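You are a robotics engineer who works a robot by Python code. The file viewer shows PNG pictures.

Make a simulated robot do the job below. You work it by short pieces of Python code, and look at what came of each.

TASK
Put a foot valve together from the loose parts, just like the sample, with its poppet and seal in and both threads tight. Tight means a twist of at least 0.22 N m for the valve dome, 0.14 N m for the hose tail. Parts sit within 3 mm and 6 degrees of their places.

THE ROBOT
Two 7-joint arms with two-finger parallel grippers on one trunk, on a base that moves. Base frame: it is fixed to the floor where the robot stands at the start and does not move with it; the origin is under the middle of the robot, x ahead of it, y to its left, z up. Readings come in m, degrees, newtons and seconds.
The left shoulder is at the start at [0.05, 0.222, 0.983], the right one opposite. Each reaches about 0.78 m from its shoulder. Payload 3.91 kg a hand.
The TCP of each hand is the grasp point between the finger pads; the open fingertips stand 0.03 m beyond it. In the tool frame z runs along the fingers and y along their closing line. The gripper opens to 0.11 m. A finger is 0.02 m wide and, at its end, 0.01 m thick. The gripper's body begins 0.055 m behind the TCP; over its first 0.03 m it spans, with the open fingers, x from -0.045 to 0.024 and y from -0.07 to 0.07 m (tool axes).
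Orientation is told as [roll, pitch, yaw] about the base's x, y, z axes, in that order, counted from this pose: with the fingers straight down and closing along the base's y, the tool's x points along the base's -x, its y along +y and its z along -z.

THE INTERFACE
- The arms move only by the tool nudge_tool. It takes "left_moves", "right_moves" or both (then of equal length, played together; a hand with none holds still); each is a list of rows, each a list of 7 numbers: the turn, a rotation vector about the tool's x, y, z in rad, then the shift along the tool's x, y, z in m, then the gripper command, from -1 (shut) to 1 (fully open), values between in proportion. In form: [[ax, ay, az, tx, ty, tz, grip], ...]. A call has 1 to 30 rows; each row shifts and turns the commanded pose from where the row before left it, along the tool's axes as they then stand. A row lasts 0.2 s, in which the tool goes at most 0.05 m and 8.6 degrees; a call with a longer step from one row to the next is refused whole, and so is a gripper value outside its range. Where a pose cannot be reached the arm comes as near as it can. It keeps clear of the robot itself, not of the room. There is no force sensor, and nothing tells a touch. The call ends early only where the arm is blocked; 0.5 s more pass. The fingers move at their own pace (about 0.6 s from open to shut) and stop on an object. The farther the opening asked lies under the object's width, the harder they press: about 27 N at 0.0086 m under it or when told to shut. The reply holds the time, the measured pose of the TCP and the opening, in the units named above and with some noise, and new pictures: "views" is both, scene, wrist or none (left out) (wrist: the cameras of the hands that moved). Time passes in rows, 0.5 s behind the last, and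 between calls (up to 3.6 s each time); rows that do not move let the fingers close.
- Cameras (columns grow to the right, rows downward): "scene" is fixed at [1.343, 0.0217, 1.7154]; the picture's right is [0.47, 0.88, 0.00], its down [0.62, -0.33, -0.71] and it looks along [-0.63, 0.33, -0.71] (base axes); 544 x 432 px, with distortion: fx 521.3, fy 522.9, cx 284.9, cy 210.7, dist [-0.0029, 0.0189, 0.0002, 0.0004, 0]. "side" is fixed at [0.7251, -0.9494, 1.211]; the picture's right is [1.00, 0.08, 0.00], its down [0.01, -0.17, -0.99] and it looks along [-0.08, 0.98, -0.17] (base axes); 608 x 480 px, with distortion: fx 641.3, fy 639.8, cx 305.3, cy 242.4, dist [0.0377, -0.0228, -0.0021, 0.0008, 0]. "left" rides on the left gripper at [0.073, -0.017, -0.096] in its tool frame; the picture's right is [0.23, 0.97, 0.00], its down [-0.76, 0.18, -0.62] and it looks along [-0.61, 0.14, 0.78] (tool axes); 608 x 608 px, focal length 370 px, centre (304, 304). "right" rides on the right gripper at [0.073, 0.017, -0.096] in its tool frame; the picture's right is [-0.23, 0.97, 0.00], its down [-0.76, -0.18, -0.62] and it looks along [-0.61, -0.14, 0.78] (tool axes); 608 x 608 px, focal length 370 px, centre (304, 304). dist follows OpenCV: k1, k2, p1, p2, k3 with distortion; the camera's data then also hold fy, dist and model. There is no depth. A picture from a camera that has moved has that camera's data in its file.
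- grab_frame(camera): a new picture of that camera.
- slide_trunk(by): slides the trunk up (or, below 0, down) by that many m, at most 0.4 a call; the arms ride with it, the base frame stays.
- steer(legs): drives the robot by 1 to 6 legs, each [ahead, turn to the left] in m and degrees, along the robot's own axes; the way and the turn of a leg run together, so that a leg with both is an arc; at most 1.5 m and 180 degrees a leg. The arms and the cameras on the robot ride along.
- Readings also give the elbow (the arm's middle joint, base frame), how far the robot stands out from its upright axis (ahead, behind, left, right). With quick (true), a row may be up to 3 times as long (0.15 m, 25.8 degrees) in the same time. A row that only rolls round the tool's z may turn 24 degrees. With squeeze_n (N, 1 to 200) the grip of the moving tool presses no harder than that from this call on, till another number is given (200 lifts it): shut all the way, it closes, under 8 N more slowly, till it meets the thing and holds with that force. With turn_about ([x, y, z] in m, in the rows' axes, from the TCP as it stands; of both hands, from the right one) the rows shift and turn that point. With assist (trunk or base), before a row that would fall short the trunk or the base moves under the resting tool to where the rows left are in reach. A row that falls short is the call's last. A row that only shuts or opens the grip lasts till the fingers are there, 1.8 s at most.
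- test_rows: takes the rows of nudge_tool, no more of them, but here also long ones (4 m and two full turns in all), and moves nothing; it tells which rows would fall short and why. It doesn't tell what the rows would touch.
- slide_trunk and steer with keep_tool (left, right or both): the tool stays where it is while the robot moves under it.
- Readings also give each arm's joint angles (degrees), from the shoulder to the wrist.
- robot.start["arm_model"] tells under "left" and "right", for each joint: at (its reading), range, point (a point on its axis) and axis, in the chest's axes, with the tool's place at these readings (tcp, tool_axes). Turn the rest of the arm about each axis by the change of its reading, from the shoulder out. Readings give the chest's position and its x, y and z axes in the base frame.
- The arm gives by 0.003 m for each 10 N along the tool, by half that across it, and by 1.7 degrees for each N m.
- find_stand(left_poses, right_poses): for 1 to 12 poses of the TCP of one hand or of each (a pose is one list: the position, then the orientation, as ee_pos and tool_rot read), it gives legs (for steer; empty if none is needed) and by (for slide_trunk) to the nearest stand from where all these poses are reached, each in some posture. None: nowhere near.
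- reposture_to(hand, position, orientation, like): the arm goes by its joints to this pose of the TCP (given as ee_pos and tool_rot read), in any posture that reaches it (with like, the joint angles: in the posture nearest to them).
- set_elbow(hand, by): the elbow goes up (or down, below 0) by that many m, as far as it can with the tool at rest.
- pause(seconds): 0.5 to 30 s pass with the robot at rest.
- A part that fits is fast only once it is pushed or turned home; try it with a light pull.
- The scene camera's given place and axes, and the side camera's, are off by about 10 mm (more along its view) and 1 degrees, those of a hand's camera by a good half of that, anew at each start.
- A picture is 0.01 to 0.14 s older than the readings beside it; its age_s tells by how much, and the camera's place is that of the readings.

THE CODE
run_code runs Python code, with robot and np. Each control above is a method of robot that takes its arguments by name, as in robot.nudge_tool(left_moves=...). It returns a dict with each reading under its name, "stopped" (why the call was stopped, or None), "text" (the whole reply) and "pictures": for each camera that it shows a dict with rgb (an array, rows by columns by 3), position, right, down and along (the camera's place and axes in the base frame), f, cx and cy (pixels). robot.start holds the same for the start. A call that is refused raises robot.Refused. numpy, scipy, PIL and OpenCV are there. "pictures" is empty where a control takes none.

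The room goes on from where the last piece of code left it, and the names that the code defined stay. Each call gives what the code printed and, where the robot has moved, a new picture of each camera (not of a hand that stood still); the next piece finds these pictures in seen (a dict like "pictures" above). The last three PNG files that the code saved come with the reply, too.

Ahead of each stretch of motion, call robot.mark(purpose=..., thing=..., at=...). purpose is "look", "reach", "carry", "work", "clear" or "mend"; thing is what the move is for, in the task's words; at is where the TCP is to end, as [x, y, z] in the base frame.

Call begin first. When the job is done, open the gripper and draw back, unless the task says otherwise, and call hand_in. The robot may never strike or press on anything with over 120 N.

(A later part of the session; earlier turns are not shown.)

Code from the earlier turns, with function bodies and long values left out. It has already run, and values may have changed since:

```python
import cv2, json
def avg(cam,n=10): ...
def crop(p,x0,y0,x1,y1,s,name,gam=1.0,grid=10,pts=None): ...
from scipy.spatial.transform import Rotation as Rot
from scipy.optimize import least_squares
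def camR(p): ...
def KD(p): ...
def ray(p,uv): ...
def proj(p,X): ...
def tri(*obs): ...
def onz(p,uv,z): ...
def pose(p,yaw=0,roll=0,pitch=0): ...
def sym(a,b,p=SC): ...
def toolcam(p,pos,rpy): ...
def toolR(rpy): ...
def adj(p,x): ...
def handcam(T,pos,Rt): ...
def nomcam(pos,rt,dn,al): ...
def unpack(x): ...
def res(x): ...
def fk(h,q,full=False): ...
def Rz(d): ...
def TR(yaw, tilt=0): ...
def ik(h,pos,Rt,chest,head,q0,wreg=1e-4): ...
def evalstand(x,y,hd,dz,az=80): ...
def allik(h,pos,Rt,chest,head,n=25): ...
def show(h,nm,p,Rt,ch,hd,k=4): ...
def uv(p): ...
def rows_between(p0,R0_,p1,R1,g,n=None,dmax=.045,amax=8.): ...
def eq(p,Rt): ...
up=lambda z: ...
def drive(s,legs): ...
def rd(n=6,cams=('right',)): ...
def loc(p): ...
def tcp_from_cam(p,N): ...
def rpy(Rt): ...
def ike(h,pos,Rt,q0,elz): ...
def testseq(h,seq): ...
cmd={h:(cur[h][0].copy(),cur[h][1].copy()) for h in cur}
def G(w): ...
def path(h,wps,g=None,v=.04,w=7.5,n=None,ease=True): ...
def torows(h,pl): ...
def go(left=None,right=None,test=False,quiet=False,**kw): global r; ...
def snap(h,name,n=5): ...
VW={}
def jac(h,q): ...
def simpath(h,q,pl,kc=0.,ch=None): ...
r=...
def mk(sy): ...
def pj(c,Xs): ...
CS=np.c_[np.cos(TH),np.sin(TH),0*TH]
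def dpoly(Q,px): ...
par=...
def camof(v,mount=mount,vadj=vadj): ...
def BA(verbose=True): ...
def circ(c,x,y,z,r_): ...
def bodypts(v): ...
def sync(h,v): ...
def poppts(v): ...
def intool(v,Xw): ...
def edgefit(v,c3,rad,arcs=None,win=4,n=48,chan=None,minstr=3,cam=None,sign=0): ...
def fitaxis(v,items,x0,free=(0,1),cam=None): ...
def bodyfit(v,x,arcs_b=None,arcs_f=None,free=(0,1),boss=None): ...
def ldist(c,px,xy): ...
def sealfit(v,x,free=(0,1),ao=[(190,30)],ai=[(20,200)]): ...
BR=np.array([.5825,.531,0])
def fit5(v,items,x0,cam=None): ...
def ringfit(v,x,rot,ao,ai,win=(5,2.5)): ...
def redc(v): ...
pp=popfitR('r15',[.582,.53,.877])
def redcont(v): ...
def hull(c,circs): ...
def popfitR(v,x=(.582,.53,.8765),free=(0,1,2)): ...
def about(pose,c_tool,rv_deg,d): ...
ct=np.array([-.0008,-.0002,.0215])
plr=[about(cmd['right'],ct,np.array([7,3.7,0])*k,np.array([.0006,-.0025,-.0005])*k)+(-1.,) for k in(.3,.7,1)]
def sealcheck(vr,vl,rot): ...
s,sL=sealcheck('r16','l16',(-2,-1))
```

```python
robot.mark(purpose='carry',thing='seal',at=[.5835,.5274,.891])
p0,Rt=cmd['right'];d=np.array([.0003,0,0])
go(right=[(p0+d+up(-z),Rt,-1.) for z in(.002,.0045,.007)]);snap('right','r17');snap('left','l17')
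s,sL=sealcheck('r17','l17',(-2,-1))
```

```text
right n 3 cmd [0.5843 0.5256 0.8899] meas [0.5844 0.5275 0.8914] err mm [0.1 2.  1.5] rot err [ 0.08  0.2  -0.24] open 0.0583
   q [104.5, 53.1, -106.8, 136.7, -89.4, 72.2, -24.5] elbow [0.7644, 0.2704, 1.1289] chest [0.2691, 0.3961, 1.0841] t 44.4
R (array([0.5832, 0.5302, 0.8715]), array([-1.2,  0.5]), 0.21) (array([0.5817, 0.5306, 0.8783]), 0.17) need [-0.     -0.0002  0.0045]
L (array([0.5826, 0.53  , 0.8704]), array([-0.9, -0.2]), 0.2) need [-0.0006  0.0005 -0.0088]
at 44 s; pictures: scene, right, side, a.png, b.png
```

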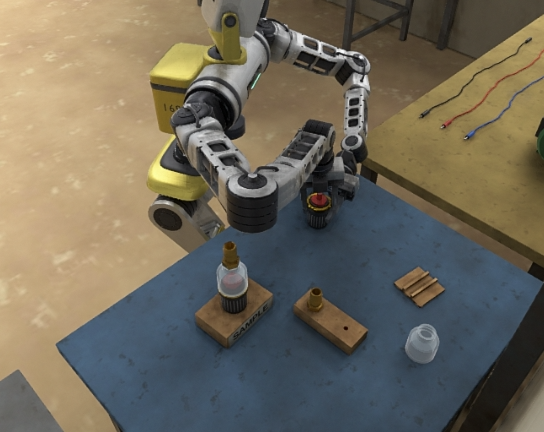

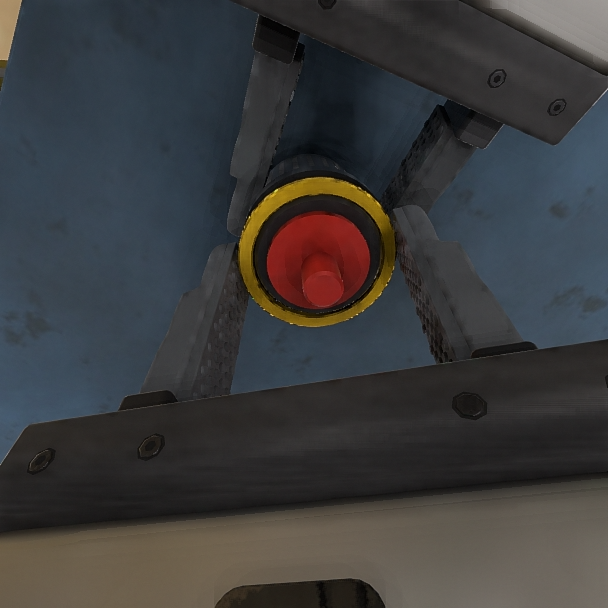

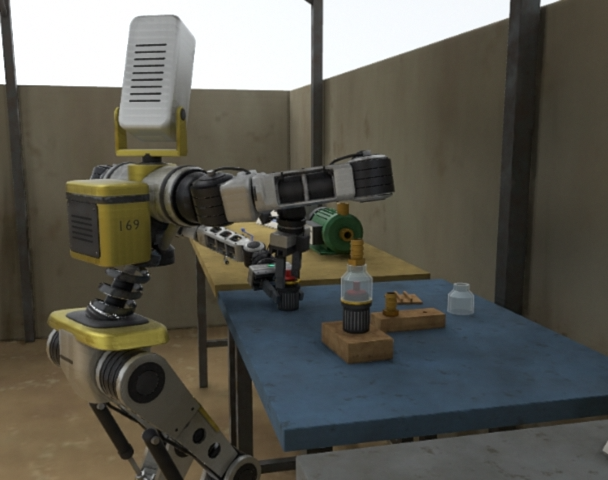

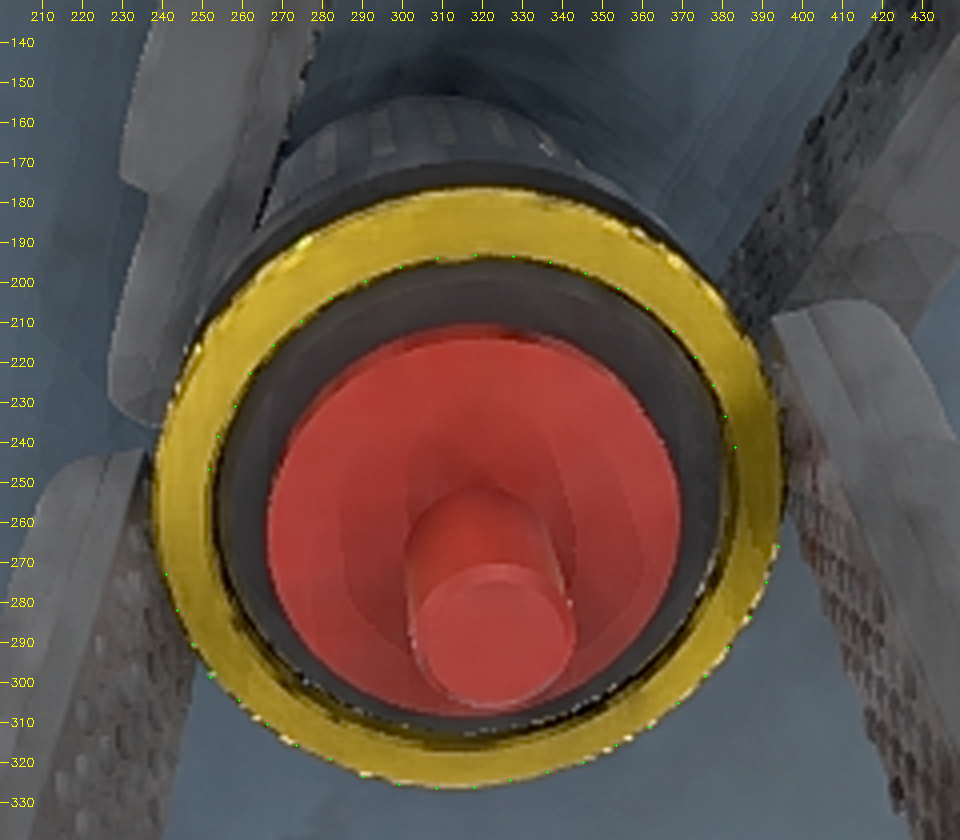

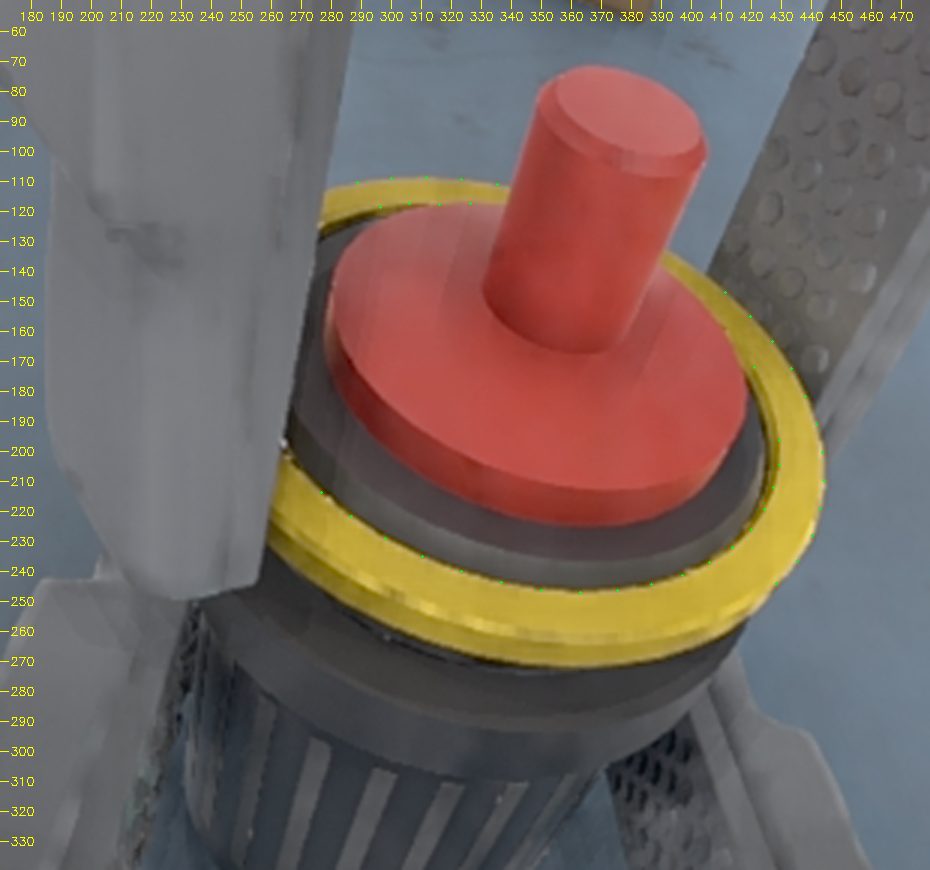

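```python
p0,Rt=cmd['right']
robot.mark(purpose='clear',thing='seal',at=list(p0+up(.02)))
go(right=[(p0,Rt,G(.069)),(p0,Rt,G(.069)),(p0+up(.004),Rt,G(.072)),(p0+up(.02),Rt,G(.076))]);snap('right','r18');snap('left','l18')
sL=ringfit('l18',np.array([.582,.5305,.8616]),(0,0),[(10,45),(175,235)],[(60,200)],win=(8,4,2.5));print('L',sL[:3])
crop(VW['r18'],200,110,440,320,4,'a.png',.7);crop(VW['l18'],170,50,480,340,3,'b.png',.6,pts=sL[3])
```

```text
right n 4 cmd [0.5843 0.5256 0.9099] meas [0.5848 0.5287 0.9111] err mm [0.6 3.2 1.2] rot err [-0.11 -0.03 -0.19] open 0.0764
   q [106.7, 53.1, -104.4, 136.3, -85.3, 74.5, -25.0] elbow [0.7621, 0.2707, 1.135] chest [0.2693, 0.3962, 1.084] t 45.9
L (array([0.5825, 0.5303, 0.8615]), array([0.9, 0. ]), 0.1)
at 46 s; pictures: scene, right, side, a.png, b.png
```

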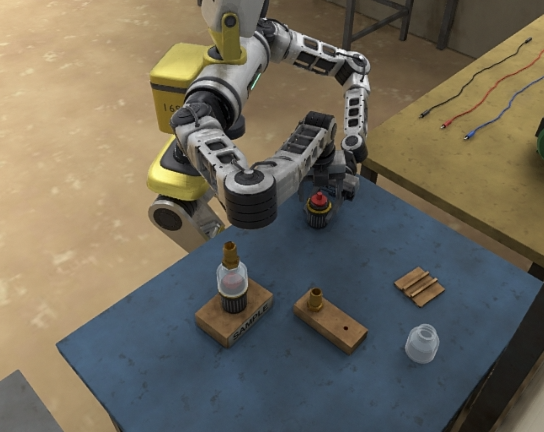

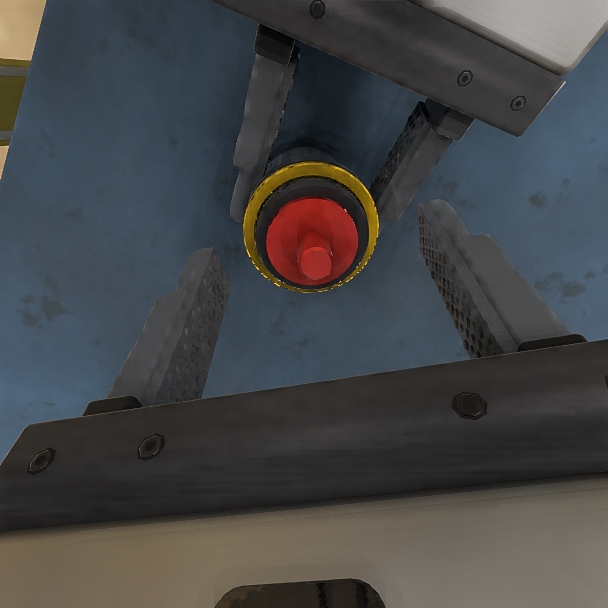

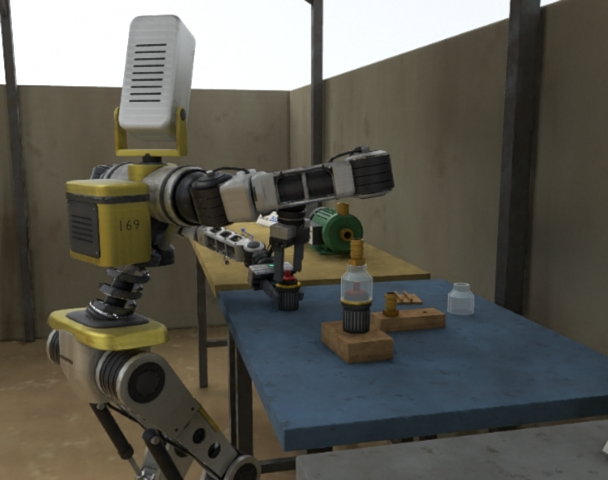

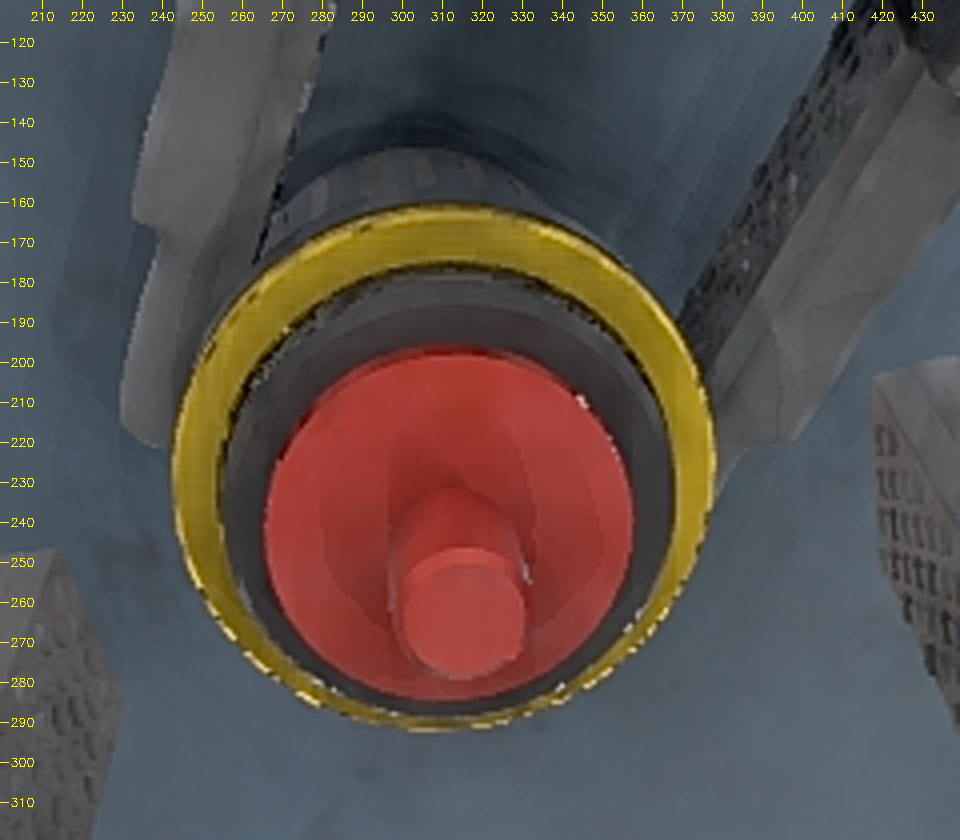

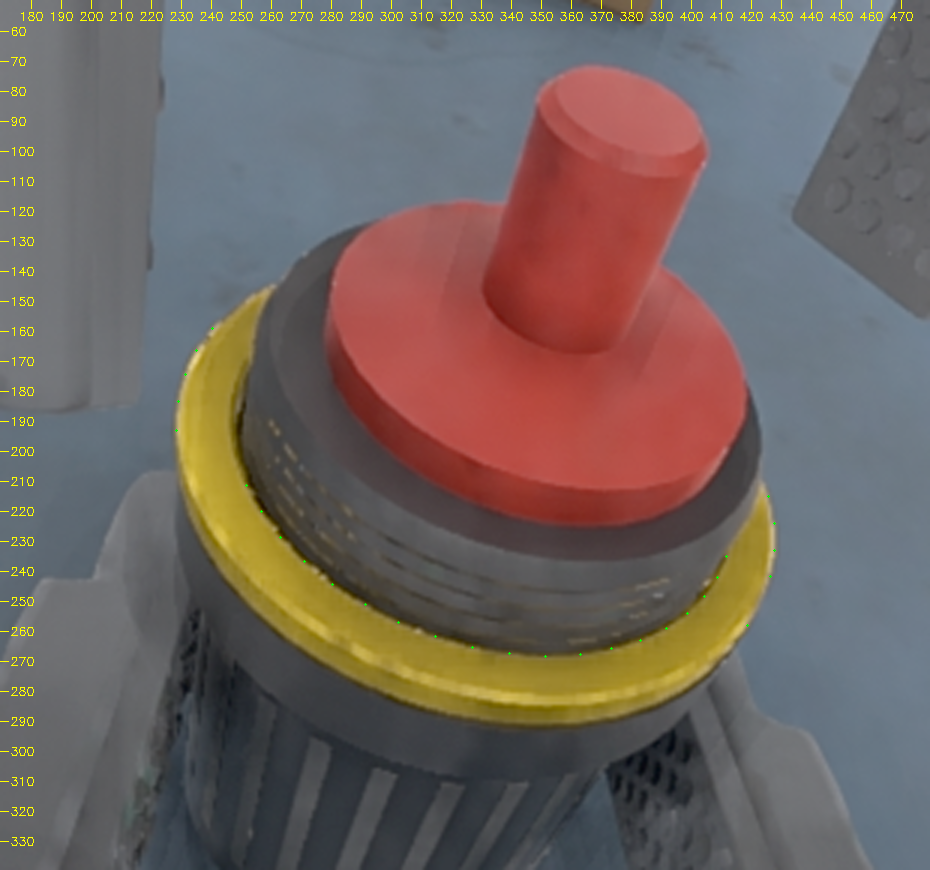

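```python
cmd['right']=(cmd['right'][0]+[0,.0015,.001],cmd['right'][1])
p0,Rt=cmd['right'];DOME=np.array([par['dx'],par['dy'],0])
wps=[(p0+[.01,-.003,.03],TR(-22)),([.70,.525,.965],TR(-12)),(DOME+[-.05,0,.945],TR(2)),(DOME+up(.908),TR(4))]
print(go(right=path('right',wps+[(DOME+up(.851),TR(4))],g=G(.08),v=.035),test=True))
robot.mark(purpose='reach',thing='valve dome',at=list(DOME+up(.8515)))
go(right=path('right',wps,g=G(.082),v=.036));snap('right','r19')
def domepts(v,x,y,z0,cam=None):
    c=cam or camof(v);q=par
    return np.vstack([circ(c,x,y,z0+dz,rr) for dz,rr in((0,q['dR']),(q['dsh']-q['zt'],q['dR']),(q['dz']-q['zt'],q['dro']),(q['dz']-q['zt'],q['dri']))])
crop(VW['r19'],220,100,420,330,5,'a.png',.9,pts=domepts('r19',par['dx'],par['dy'],par['zt']))
```

```text
every row is in reach
right n 14 cmd [0.9871 0.5288 0.908 ] meas [0.9875 0.5275 0.9084] err mm [ 0.4 -1.4  0.4] rot err [ 0.42 -0.09 -0.37] open 0.0823
   q [96.1, 39.3, -103.3, 34.1, -79.3, 88.5, -141.6] elbow [0.7588, 0.3478, 1.1] chest [0.2714, 0.3966, 1.079] t 49.3
at 49 s; pictures: scene, right, side, a.png
```

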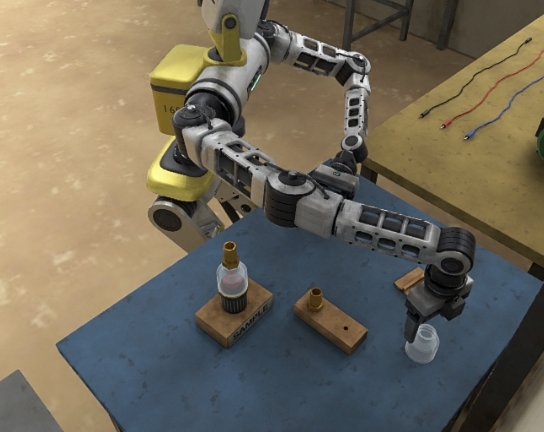

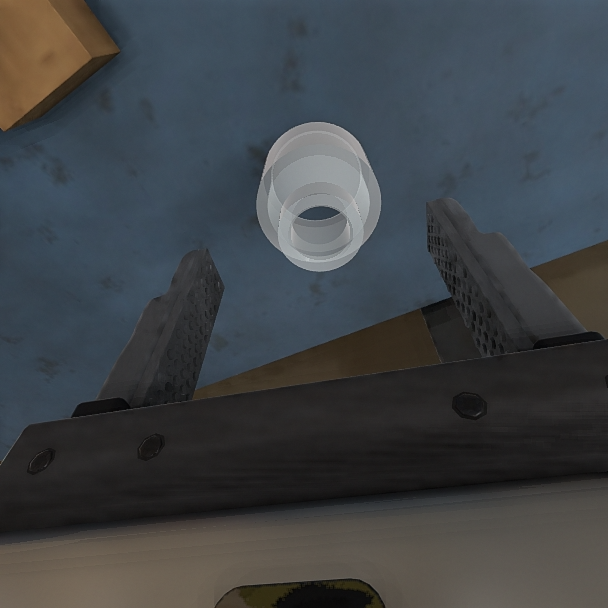

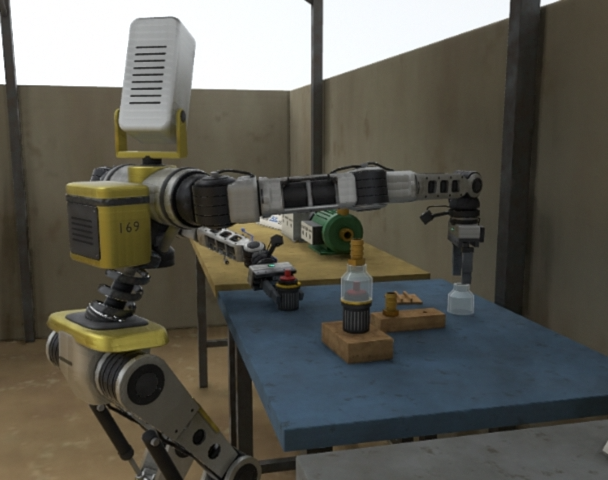

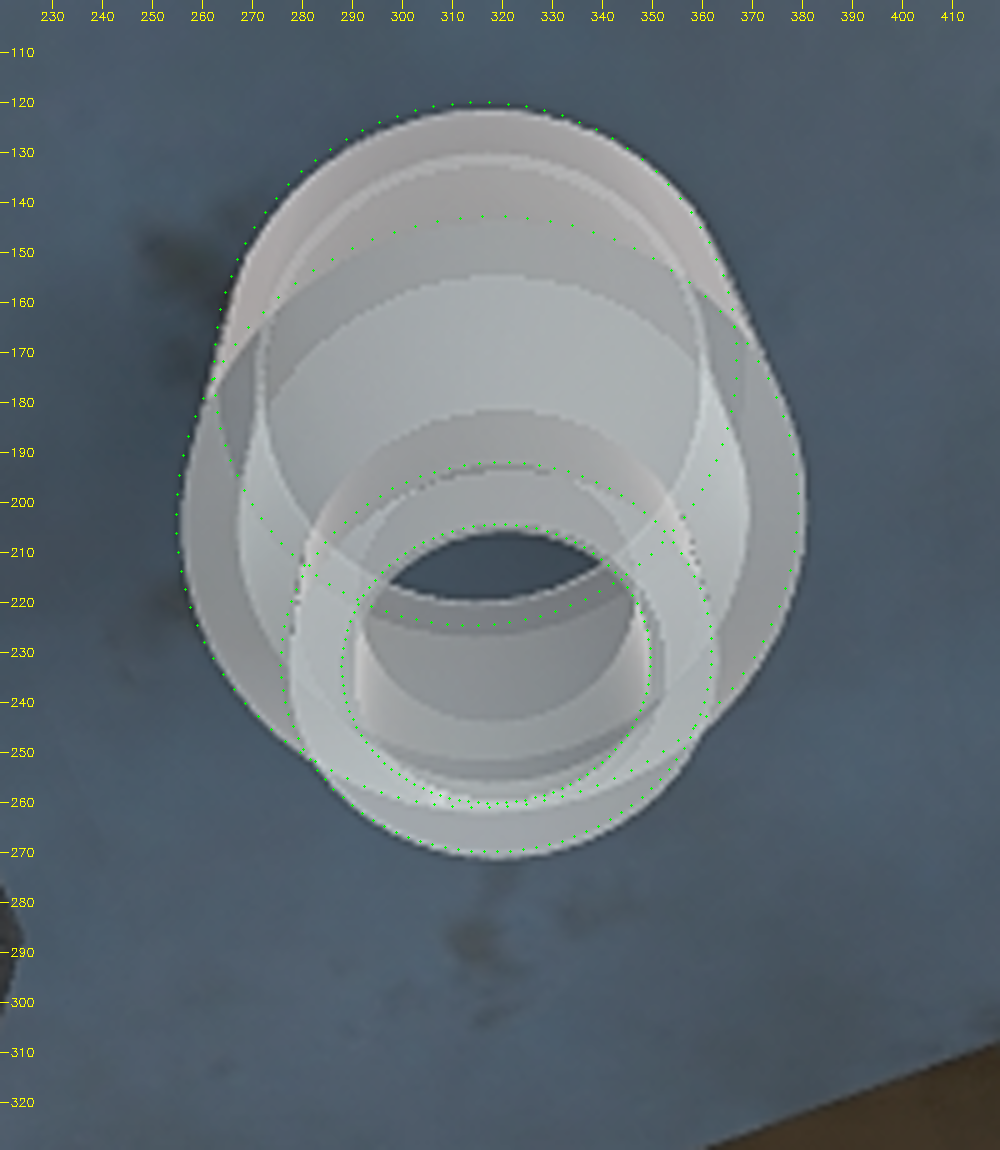

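```python
HS=par['dsh']-par['zt'];HT=par['dz']-par['zt']
def domefitR(v,x,free=(0,1,2),held=False):
    a0=np.degrees(np.arctan2(*(camof(v)['position']-x)[[1,0]]));A=lambda lo,hi:(a0+lo,a0+hi)
    for win in(6,3):
        it=[(0,par['dR'],edgefit(v,x,par['dR'],arcs=[A(-55,55)],win=win,sign=-1,n=72)),(HT,par['dro'],edgefit(v,x+up(HT),par['dro'],arcs=[A(135,225)],win=win,sign=-1))]
        if not held: it.append((HS,par['dR'],edgefit(v,x+up(HS),par['dR'],arcs=[A(72,120),A(240,288)],win=win,sign=-1,n=72)))
        x,m,n=fitaxis(v,it,x,free if win==3 else (0,1))
    return x,m,n,np.vstack([i[2] for i in it])
dd=domefitR('r19',DOME+up(.801));print(dd[:3],intool('r19',dd[0]));dd=domefitR('r19',DOME+up(.801),(0,1));print(dd[:3])
c=camof('r19')
for px,z in(((317,130),0),((317,132.5),0),((315,219.5),0),((320.5,205.7),HT),((319,259.5),HT),((318,244),HT-.012)):
    print(px,np.linalg.norm((onz(c,px,.801+z)-dd[0])[:2]))
tg=cmd['right'][0]+(np.r_[dd[0][:2],.8515]-VW['r19']['tcp']);print(tg)
go(right=path('right',[(tg,Rot.from_rotvec(np.radians([-.25,0,0])).as_matrix()@TR(4))],g=G(.074),v=.016));snap('right','r20')
dd=domefitR('r20',dd[0]);print(dd[:3],intool('r20',dd[0]))
crop(VW['r20'],190,130,450,400,4,'a.png',.9,pts=np.vstack([dd[3]]))
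```

```text
(array([0.9876, 0.5294, 0.8014]), 0.18, 53) [-0.      0.0011  0.107 ]
(array([0.9878, 0.5293, 0.801 ]), 0.21, 53)
(317, 130) 0.024961789747262517
(317, 132.5) 0.02375312902562825
(315, 219.5) 0.02512648495388744
(320.5, 205.7) 0.01289555508845707
(319, 259.5) 0.011881220276731401
(318, 244) 0.010921787455534886
[0.9874 0.5307 0.8511]
right n 5 cmd [0.9874 0.5307 0.8511] meas [0.9887 0.5284 0.8497] err mm [ 1.3 -2.3 -1.3] rot err [ 0.04  0.01 -0.31] open 0.0743
   q [89.3, 37.7, -102.7, 31.2, -78.9, 82.9, -142.9] elbow [0.7624, 0.3549, 1.0698] chest [0.2714, 0.3966, 1.079] t 50.6
(array([0.9889, 0.5291, 0.8007]), 0.31, 53) [-0.0003  0.0009  0.049 ]
at 51 s; pictures: scene, right, side, a.png
```

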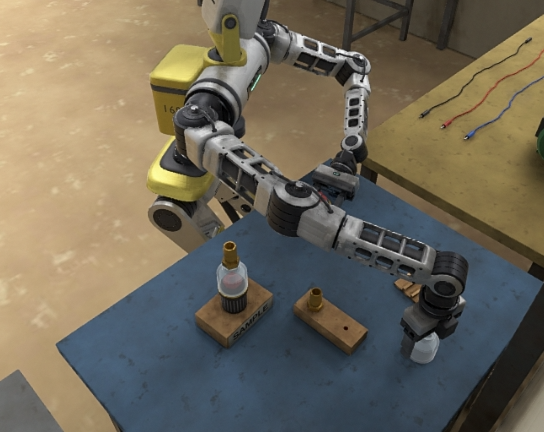

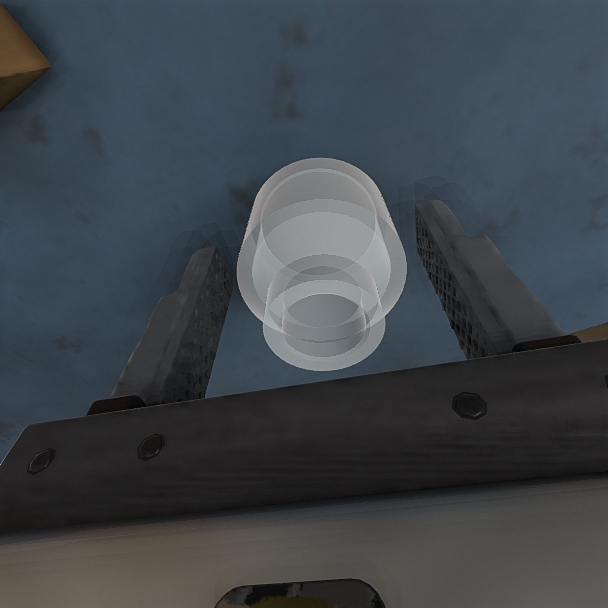

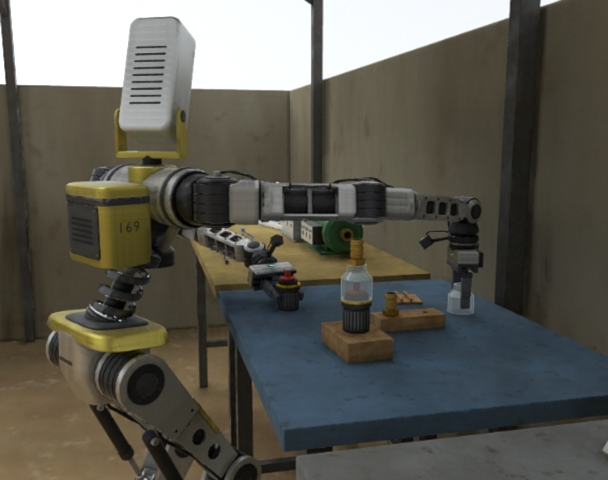

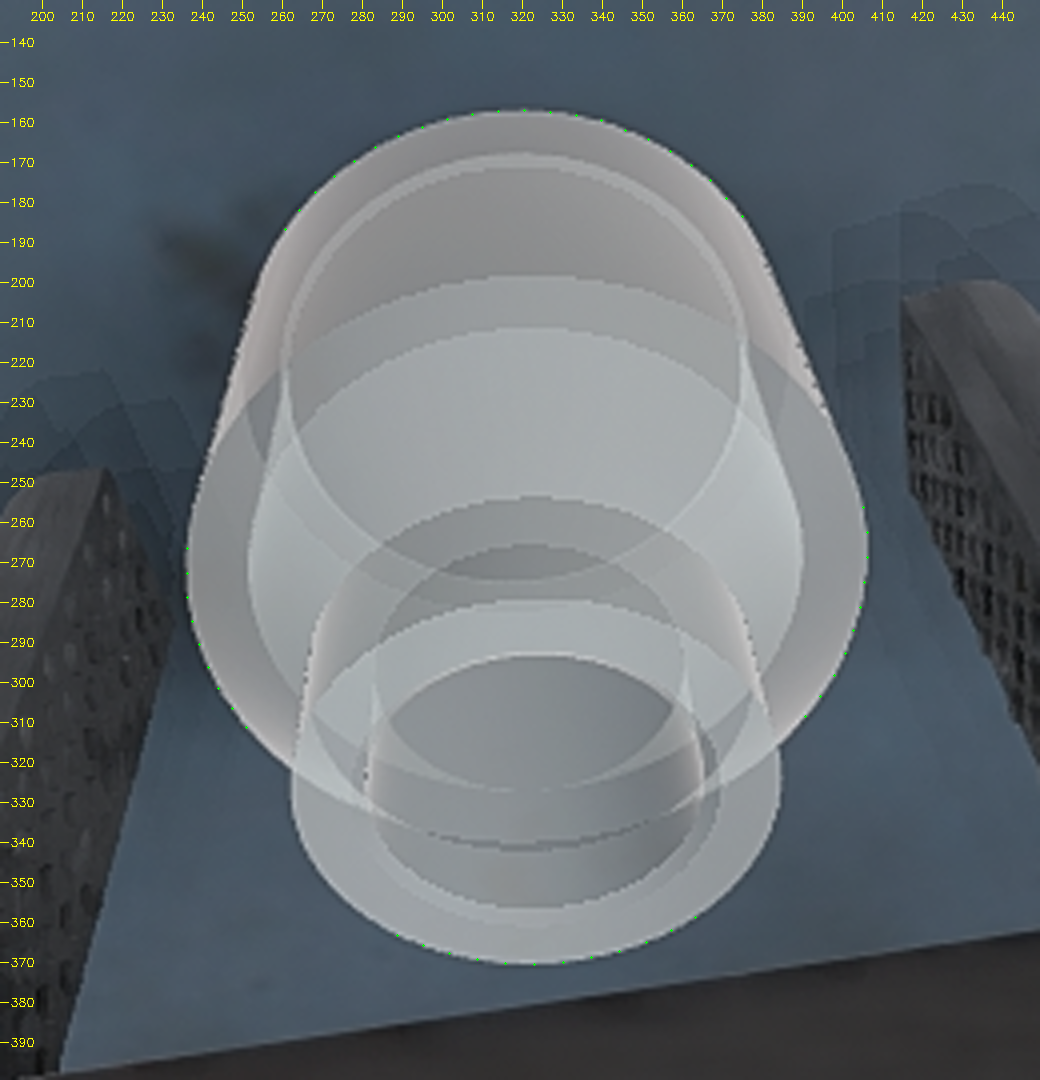

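```python
p0,Rt=cmd['right'];p1=p0+Rt@[0,.0007,-.0015]
go(right=[(p1,Rt,G(.066)),(p1,Rt,-1.),(p1,Rt,-1.),(p1,Rt,-1.)],squeeze_n=15);snap('right','r21')
dd=domefitR('r21',dd[0]);print(dd[:3],intool('r21',dd[0]),r['left_opening'])
dt=intool('r21',dd[0])
YD=105;p0=cmd['right'][0]
wps=[(p0+up(.035),TR(4)),(p0+[-.07,0,.10],TR(16)),(BR+[.06,0,.98],TR(YD-12)),(BR+up(.958),TR(YD)),(BR+up(.931),TR(YD))]
plr=path('right',wps,v=.03,w=7)
print(len(plr),go(right=plr,test=True));print([np.round(q[0][[3,5,6]]) for q in simpath('right',r['right_joint angles'],plr)])
```

```text
right n 4 cmd [0.9874 0.5314 0.8526] meas [0.9868 0.5299 0.8503] err mm [-0.5 -1.5 -2.2] rot err [ 0.18  0.13 -0.41] open 0.0587
   q [89.4, 37.4, -102.7, 30.9, -78.9, 83.2, -142.9] elbow [0.7607, 0.3541, 1.0713] chest [0.2714, 0.3966, 1.079] t 52.3
(array([0.987 , 0.5299, 0.7995]), 0.25, 53) [-0.0003  0.0001  0.0508] 0.0509
20 every row is in reach
[array([  32.,   84., -143.]), array([  33.,   87., -143.]), array([  42.,   89., -141.]), array([  54.,   91., -137.]), array([  65.,   92., -134.]), array([  72.,   93., -136.]), array([  79.,   93., -138.]), array([  85.,   94., -140.]), array([  91.,   94., -142.]), array([  96.,   95., -144.]), array([ 101.,   95., -146.]), array([ 106.,   95., -148.]), array([ 111.,   95., -150.]), array([ 115.,   94., -152.]), array([ 119.,   94., -153.]), array([ 123.,   93., -155.]), array([ 127.,   92., -154.]), array([ 131.,   89., -152.]), array([ 132.,   87., -153.]), array([ 132.,   86., -153.])]
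at 52 s; pictures: scene, right, side
```

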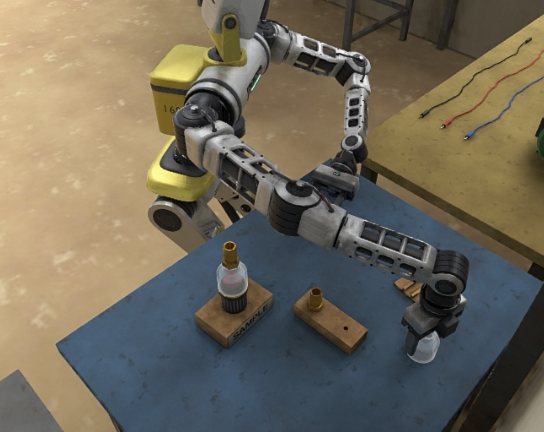

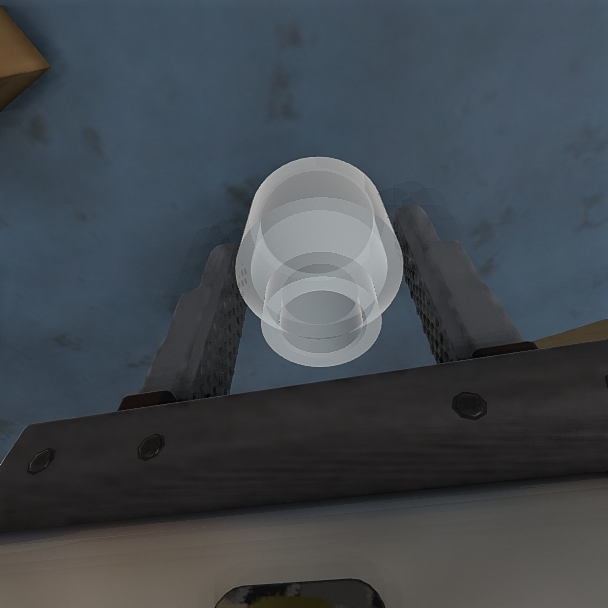

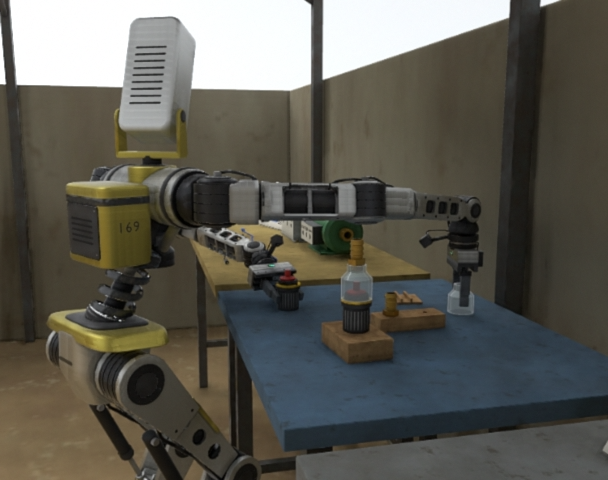

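```python
plr=path('right',wps[:-1]+[(BR+up(.94),TR(YD))],v=.03,w=7)+[(BR+up(z),TR(YD),-1.) for z in(.935,.932,.931)]
robot.mark(purpose='carry',thing='valve dome',at=list(BR+up(.915)))
go(right=plr);snap('right','r22');snap('left','l22')
v='r22';x=VW[v]['tcp']+VW[v]['Rt']@dt
crop(VW['r22'],200,110,440,380,4,'a.png',.9,pts=circ(camof(v),*x,par['dR']))
crop(VW['l22'],170,0,520,340,3,'b.png',.8,pts=circ(camof('l22'),*x,par['dR']))
```

```text
right n 23 cmd [0.5825 0.531  0.931 ] meas [0.5809 0.531  0.9291] err mm [-1.6  0.  -1.9] rot err [ 0.23  0.03 -0.09] open 0.0587
   q [106.1, 46.6, -98.6, 132.7, -79.9, 84.8, -152.3] elbow [0.763, 0.3053, 1.1423] chest [0.271, 0.3968, 1.0832] t 57.4
at 57 s; pictures: scene, right, side, a.png, b.png
```

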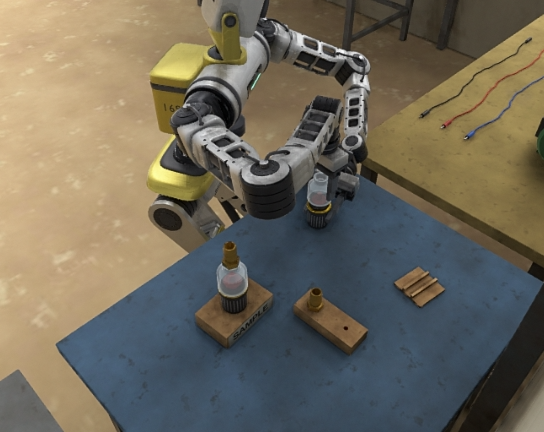

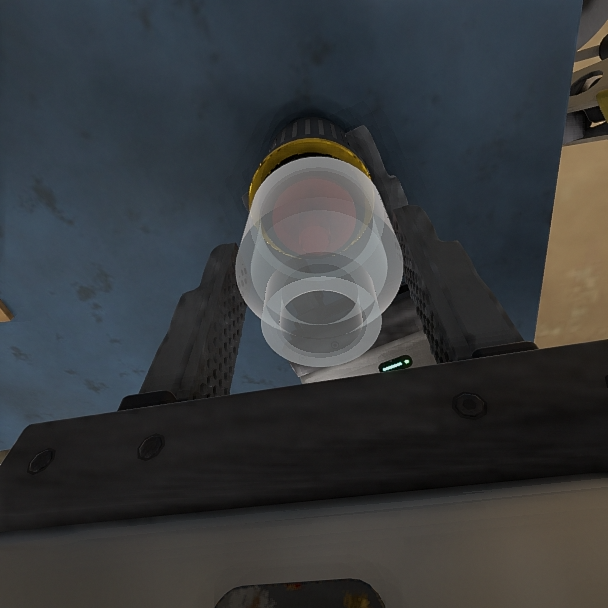

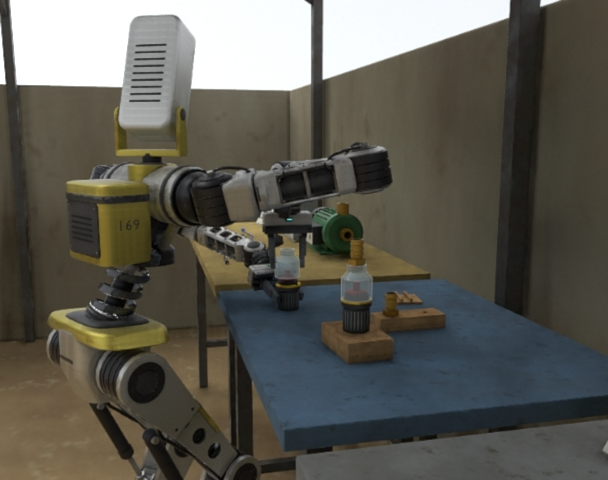

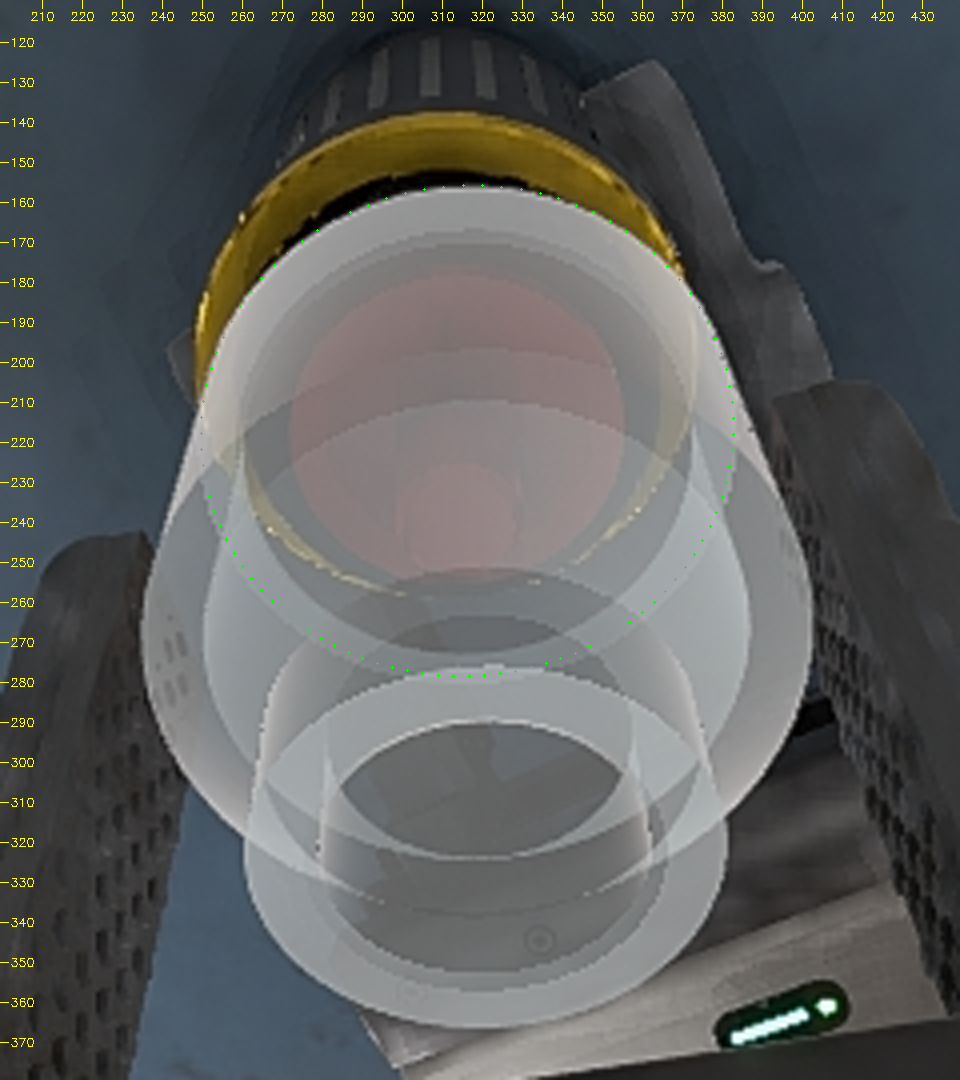

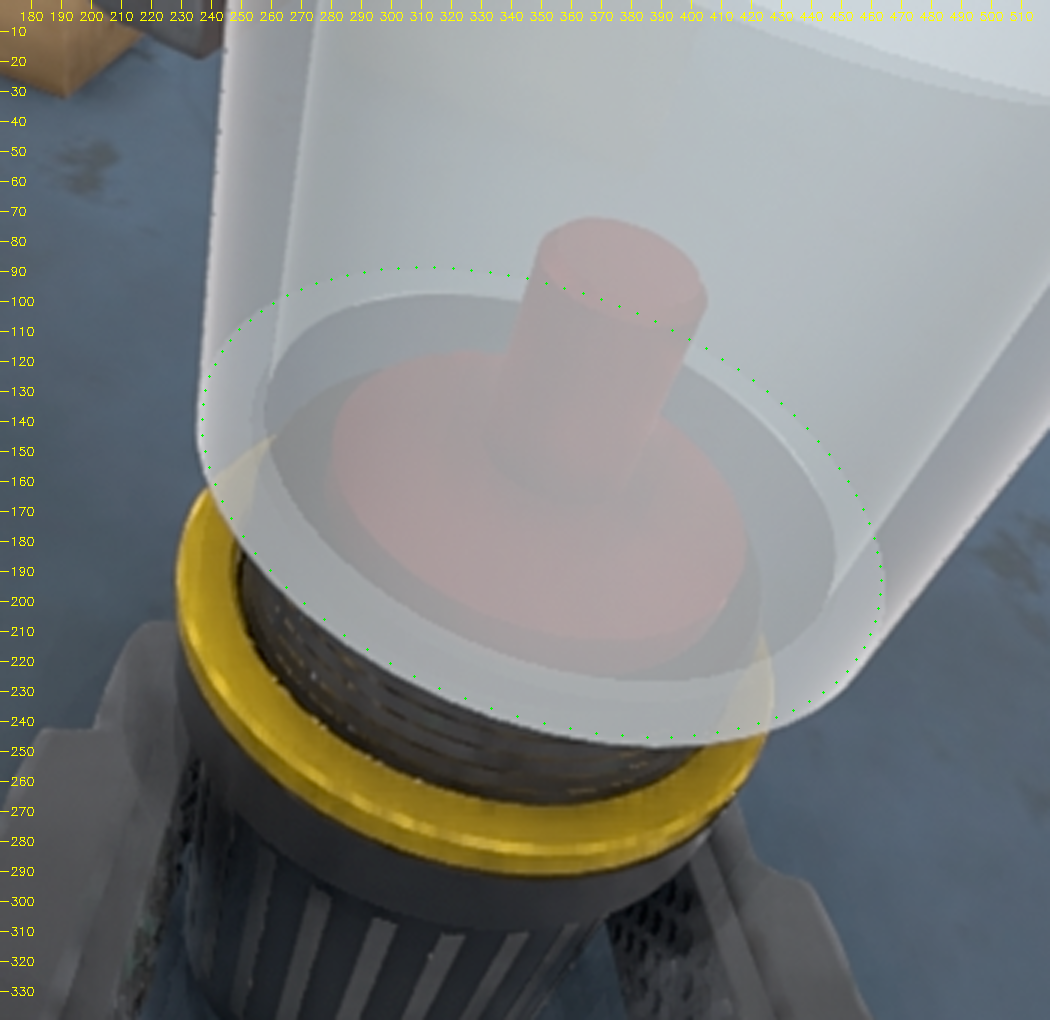

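```python
SL=np.array([.5825,.5303,.8615]);BL=np.array([.582,.5305,.8717])
def domecheck(vr,vl,x0,show=True):
    # dome bottom in left camera, seal and dome in right camera, joint fit
    x=np.array(x0,float)
    for win in(7,3):
        eo=edgefit(vl,x,par['dR'],arcs=[(30,190)],win=win,sign=-1,n=72);x=fitaxis(vl,[(0,par['dR'],eo)],x,(0,1))[0]
    xd=VW[vr]['tcp']+VW[vr]['Rt']@dt;xs=SL+(xd-x)
    a0=np.degrees(np.arctan2(*(camof(vr)['position']-xs)[[1,0]]))
    for win in(5,2.5):
        es=edgefit(vr,xs-up(.0033),par['sro'],arcs=[(a0-75,a0+50)],win=win,sign=-1,n=72,minstr=6);xs=fitaxis(vr,[(-.0033,par['sro'],es)],xs,(0,1))[0]
    cl,cr=camof(vl),camof(vr)
    def f(z): return np.r_[dpoly(pj(cl,z[:3]+z[3]*CS),eo),dpoly(pj(cr,SL+(xd-z[:3])-up(.0033)+par['sro']*CS),es),(z[3]-.0294)/.0003]
    s=least_squares(f,np.r_[x,.0293],loss='soft_l1',x_scale=.001)
    print('dome(L only)',x,'dome(R only)',SL+xd-xs,'joint',s.x,np.median(np.abs(s.fun)).round(2),'need',BL-s.x[:3])
    if show: crop(VW[vr],200,110,440,380,4,'a.png',.9,pts=es);crop(VW[vl],170,0,520,340,3,'b.png',.8,pts=eo)
    return s.x[:3]
xd=domecheck('r22','l22',[.581,.531,.878])
print(fitaxis('l22',[(0,.025,np.array([(258,137),(280,106.5),(310,97.5),(340,100),(410,128),(440,160),(448,187),(430,218),(385,226.5),(330,213),(280,178)]))],xd,(0,1,2)))
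```

```text
dome(L only) [0.5803 0.532  0.878 ] dome(R only) [0.5804 0.5315 0.878 ] joint [0.5805 0.5315 0.8781 0.0296] 0.15 need [ 0.0015 -0.001  -0.0064]
(array([0.5813, 0.5286, 0.8771]), 0.7, 11)
at 57 s; pictures: a.png, b.png
```

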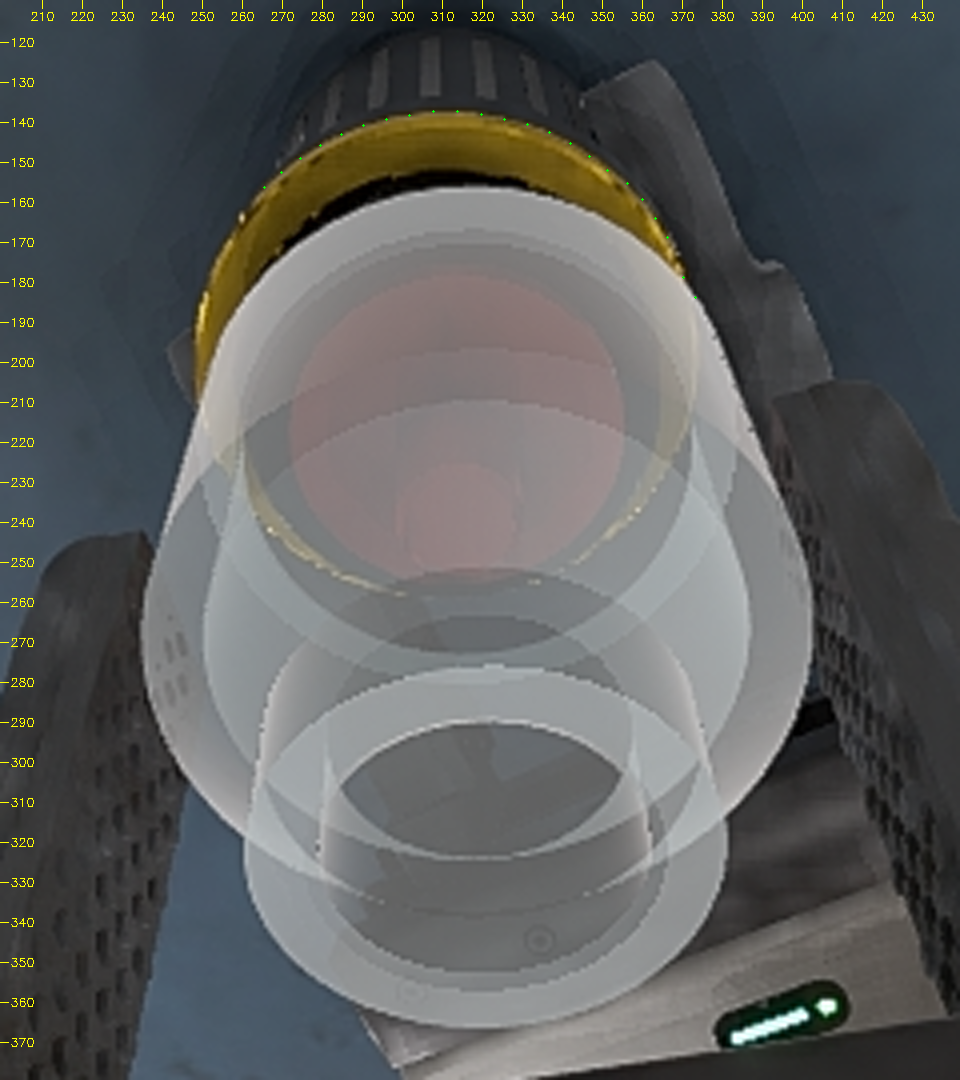

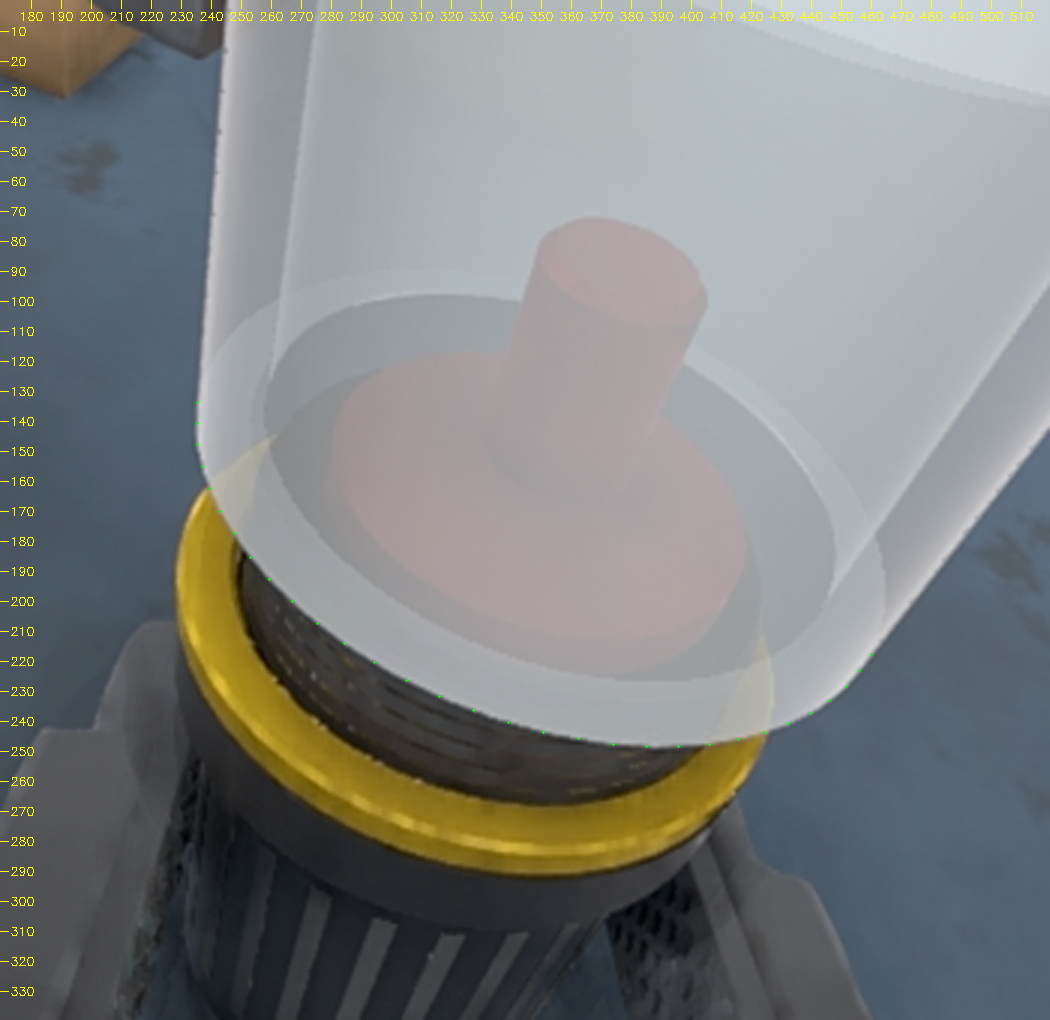

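```python
par['dR']=.0296
p0,Rt=cmd['right'];d=np.array([.0015,-.0011,0])
go(right=[(p0+d+up(-z),Rt,-1.) for z in(.001,.003,.0055,.008)]);snap('right','r23');snap('left','l23')
xd=domecheck('r23','l23',[.582,.5305,.870])
```

```text
right n 4 cmd [0.584  0.5299 0.923 ] meas [0.5832 0.5319 0.9227] err mm [-0.8  2.  -0.3] rot err [ 0.25 -0.02 -0.07] open 0.0587
   q [105.0, 46.9, -99.3, 132.7, -81.4, 84.3, -152.6] elbow [0.761, 0.3061, 1.1364] chest [0.271, 0.3968, 1.0832] t 58.4
dome(L only) [0.5829 0.5314 0.87  ] dome(R only) [0.5828 0.5316 0.87  ] joint [0.5828 0.5315 0.8703 0.0297] 0.15 need [-0.0008 -0.001   0.0014]
at 58 s; pictures: scene, right, side, a.png, b.png
```

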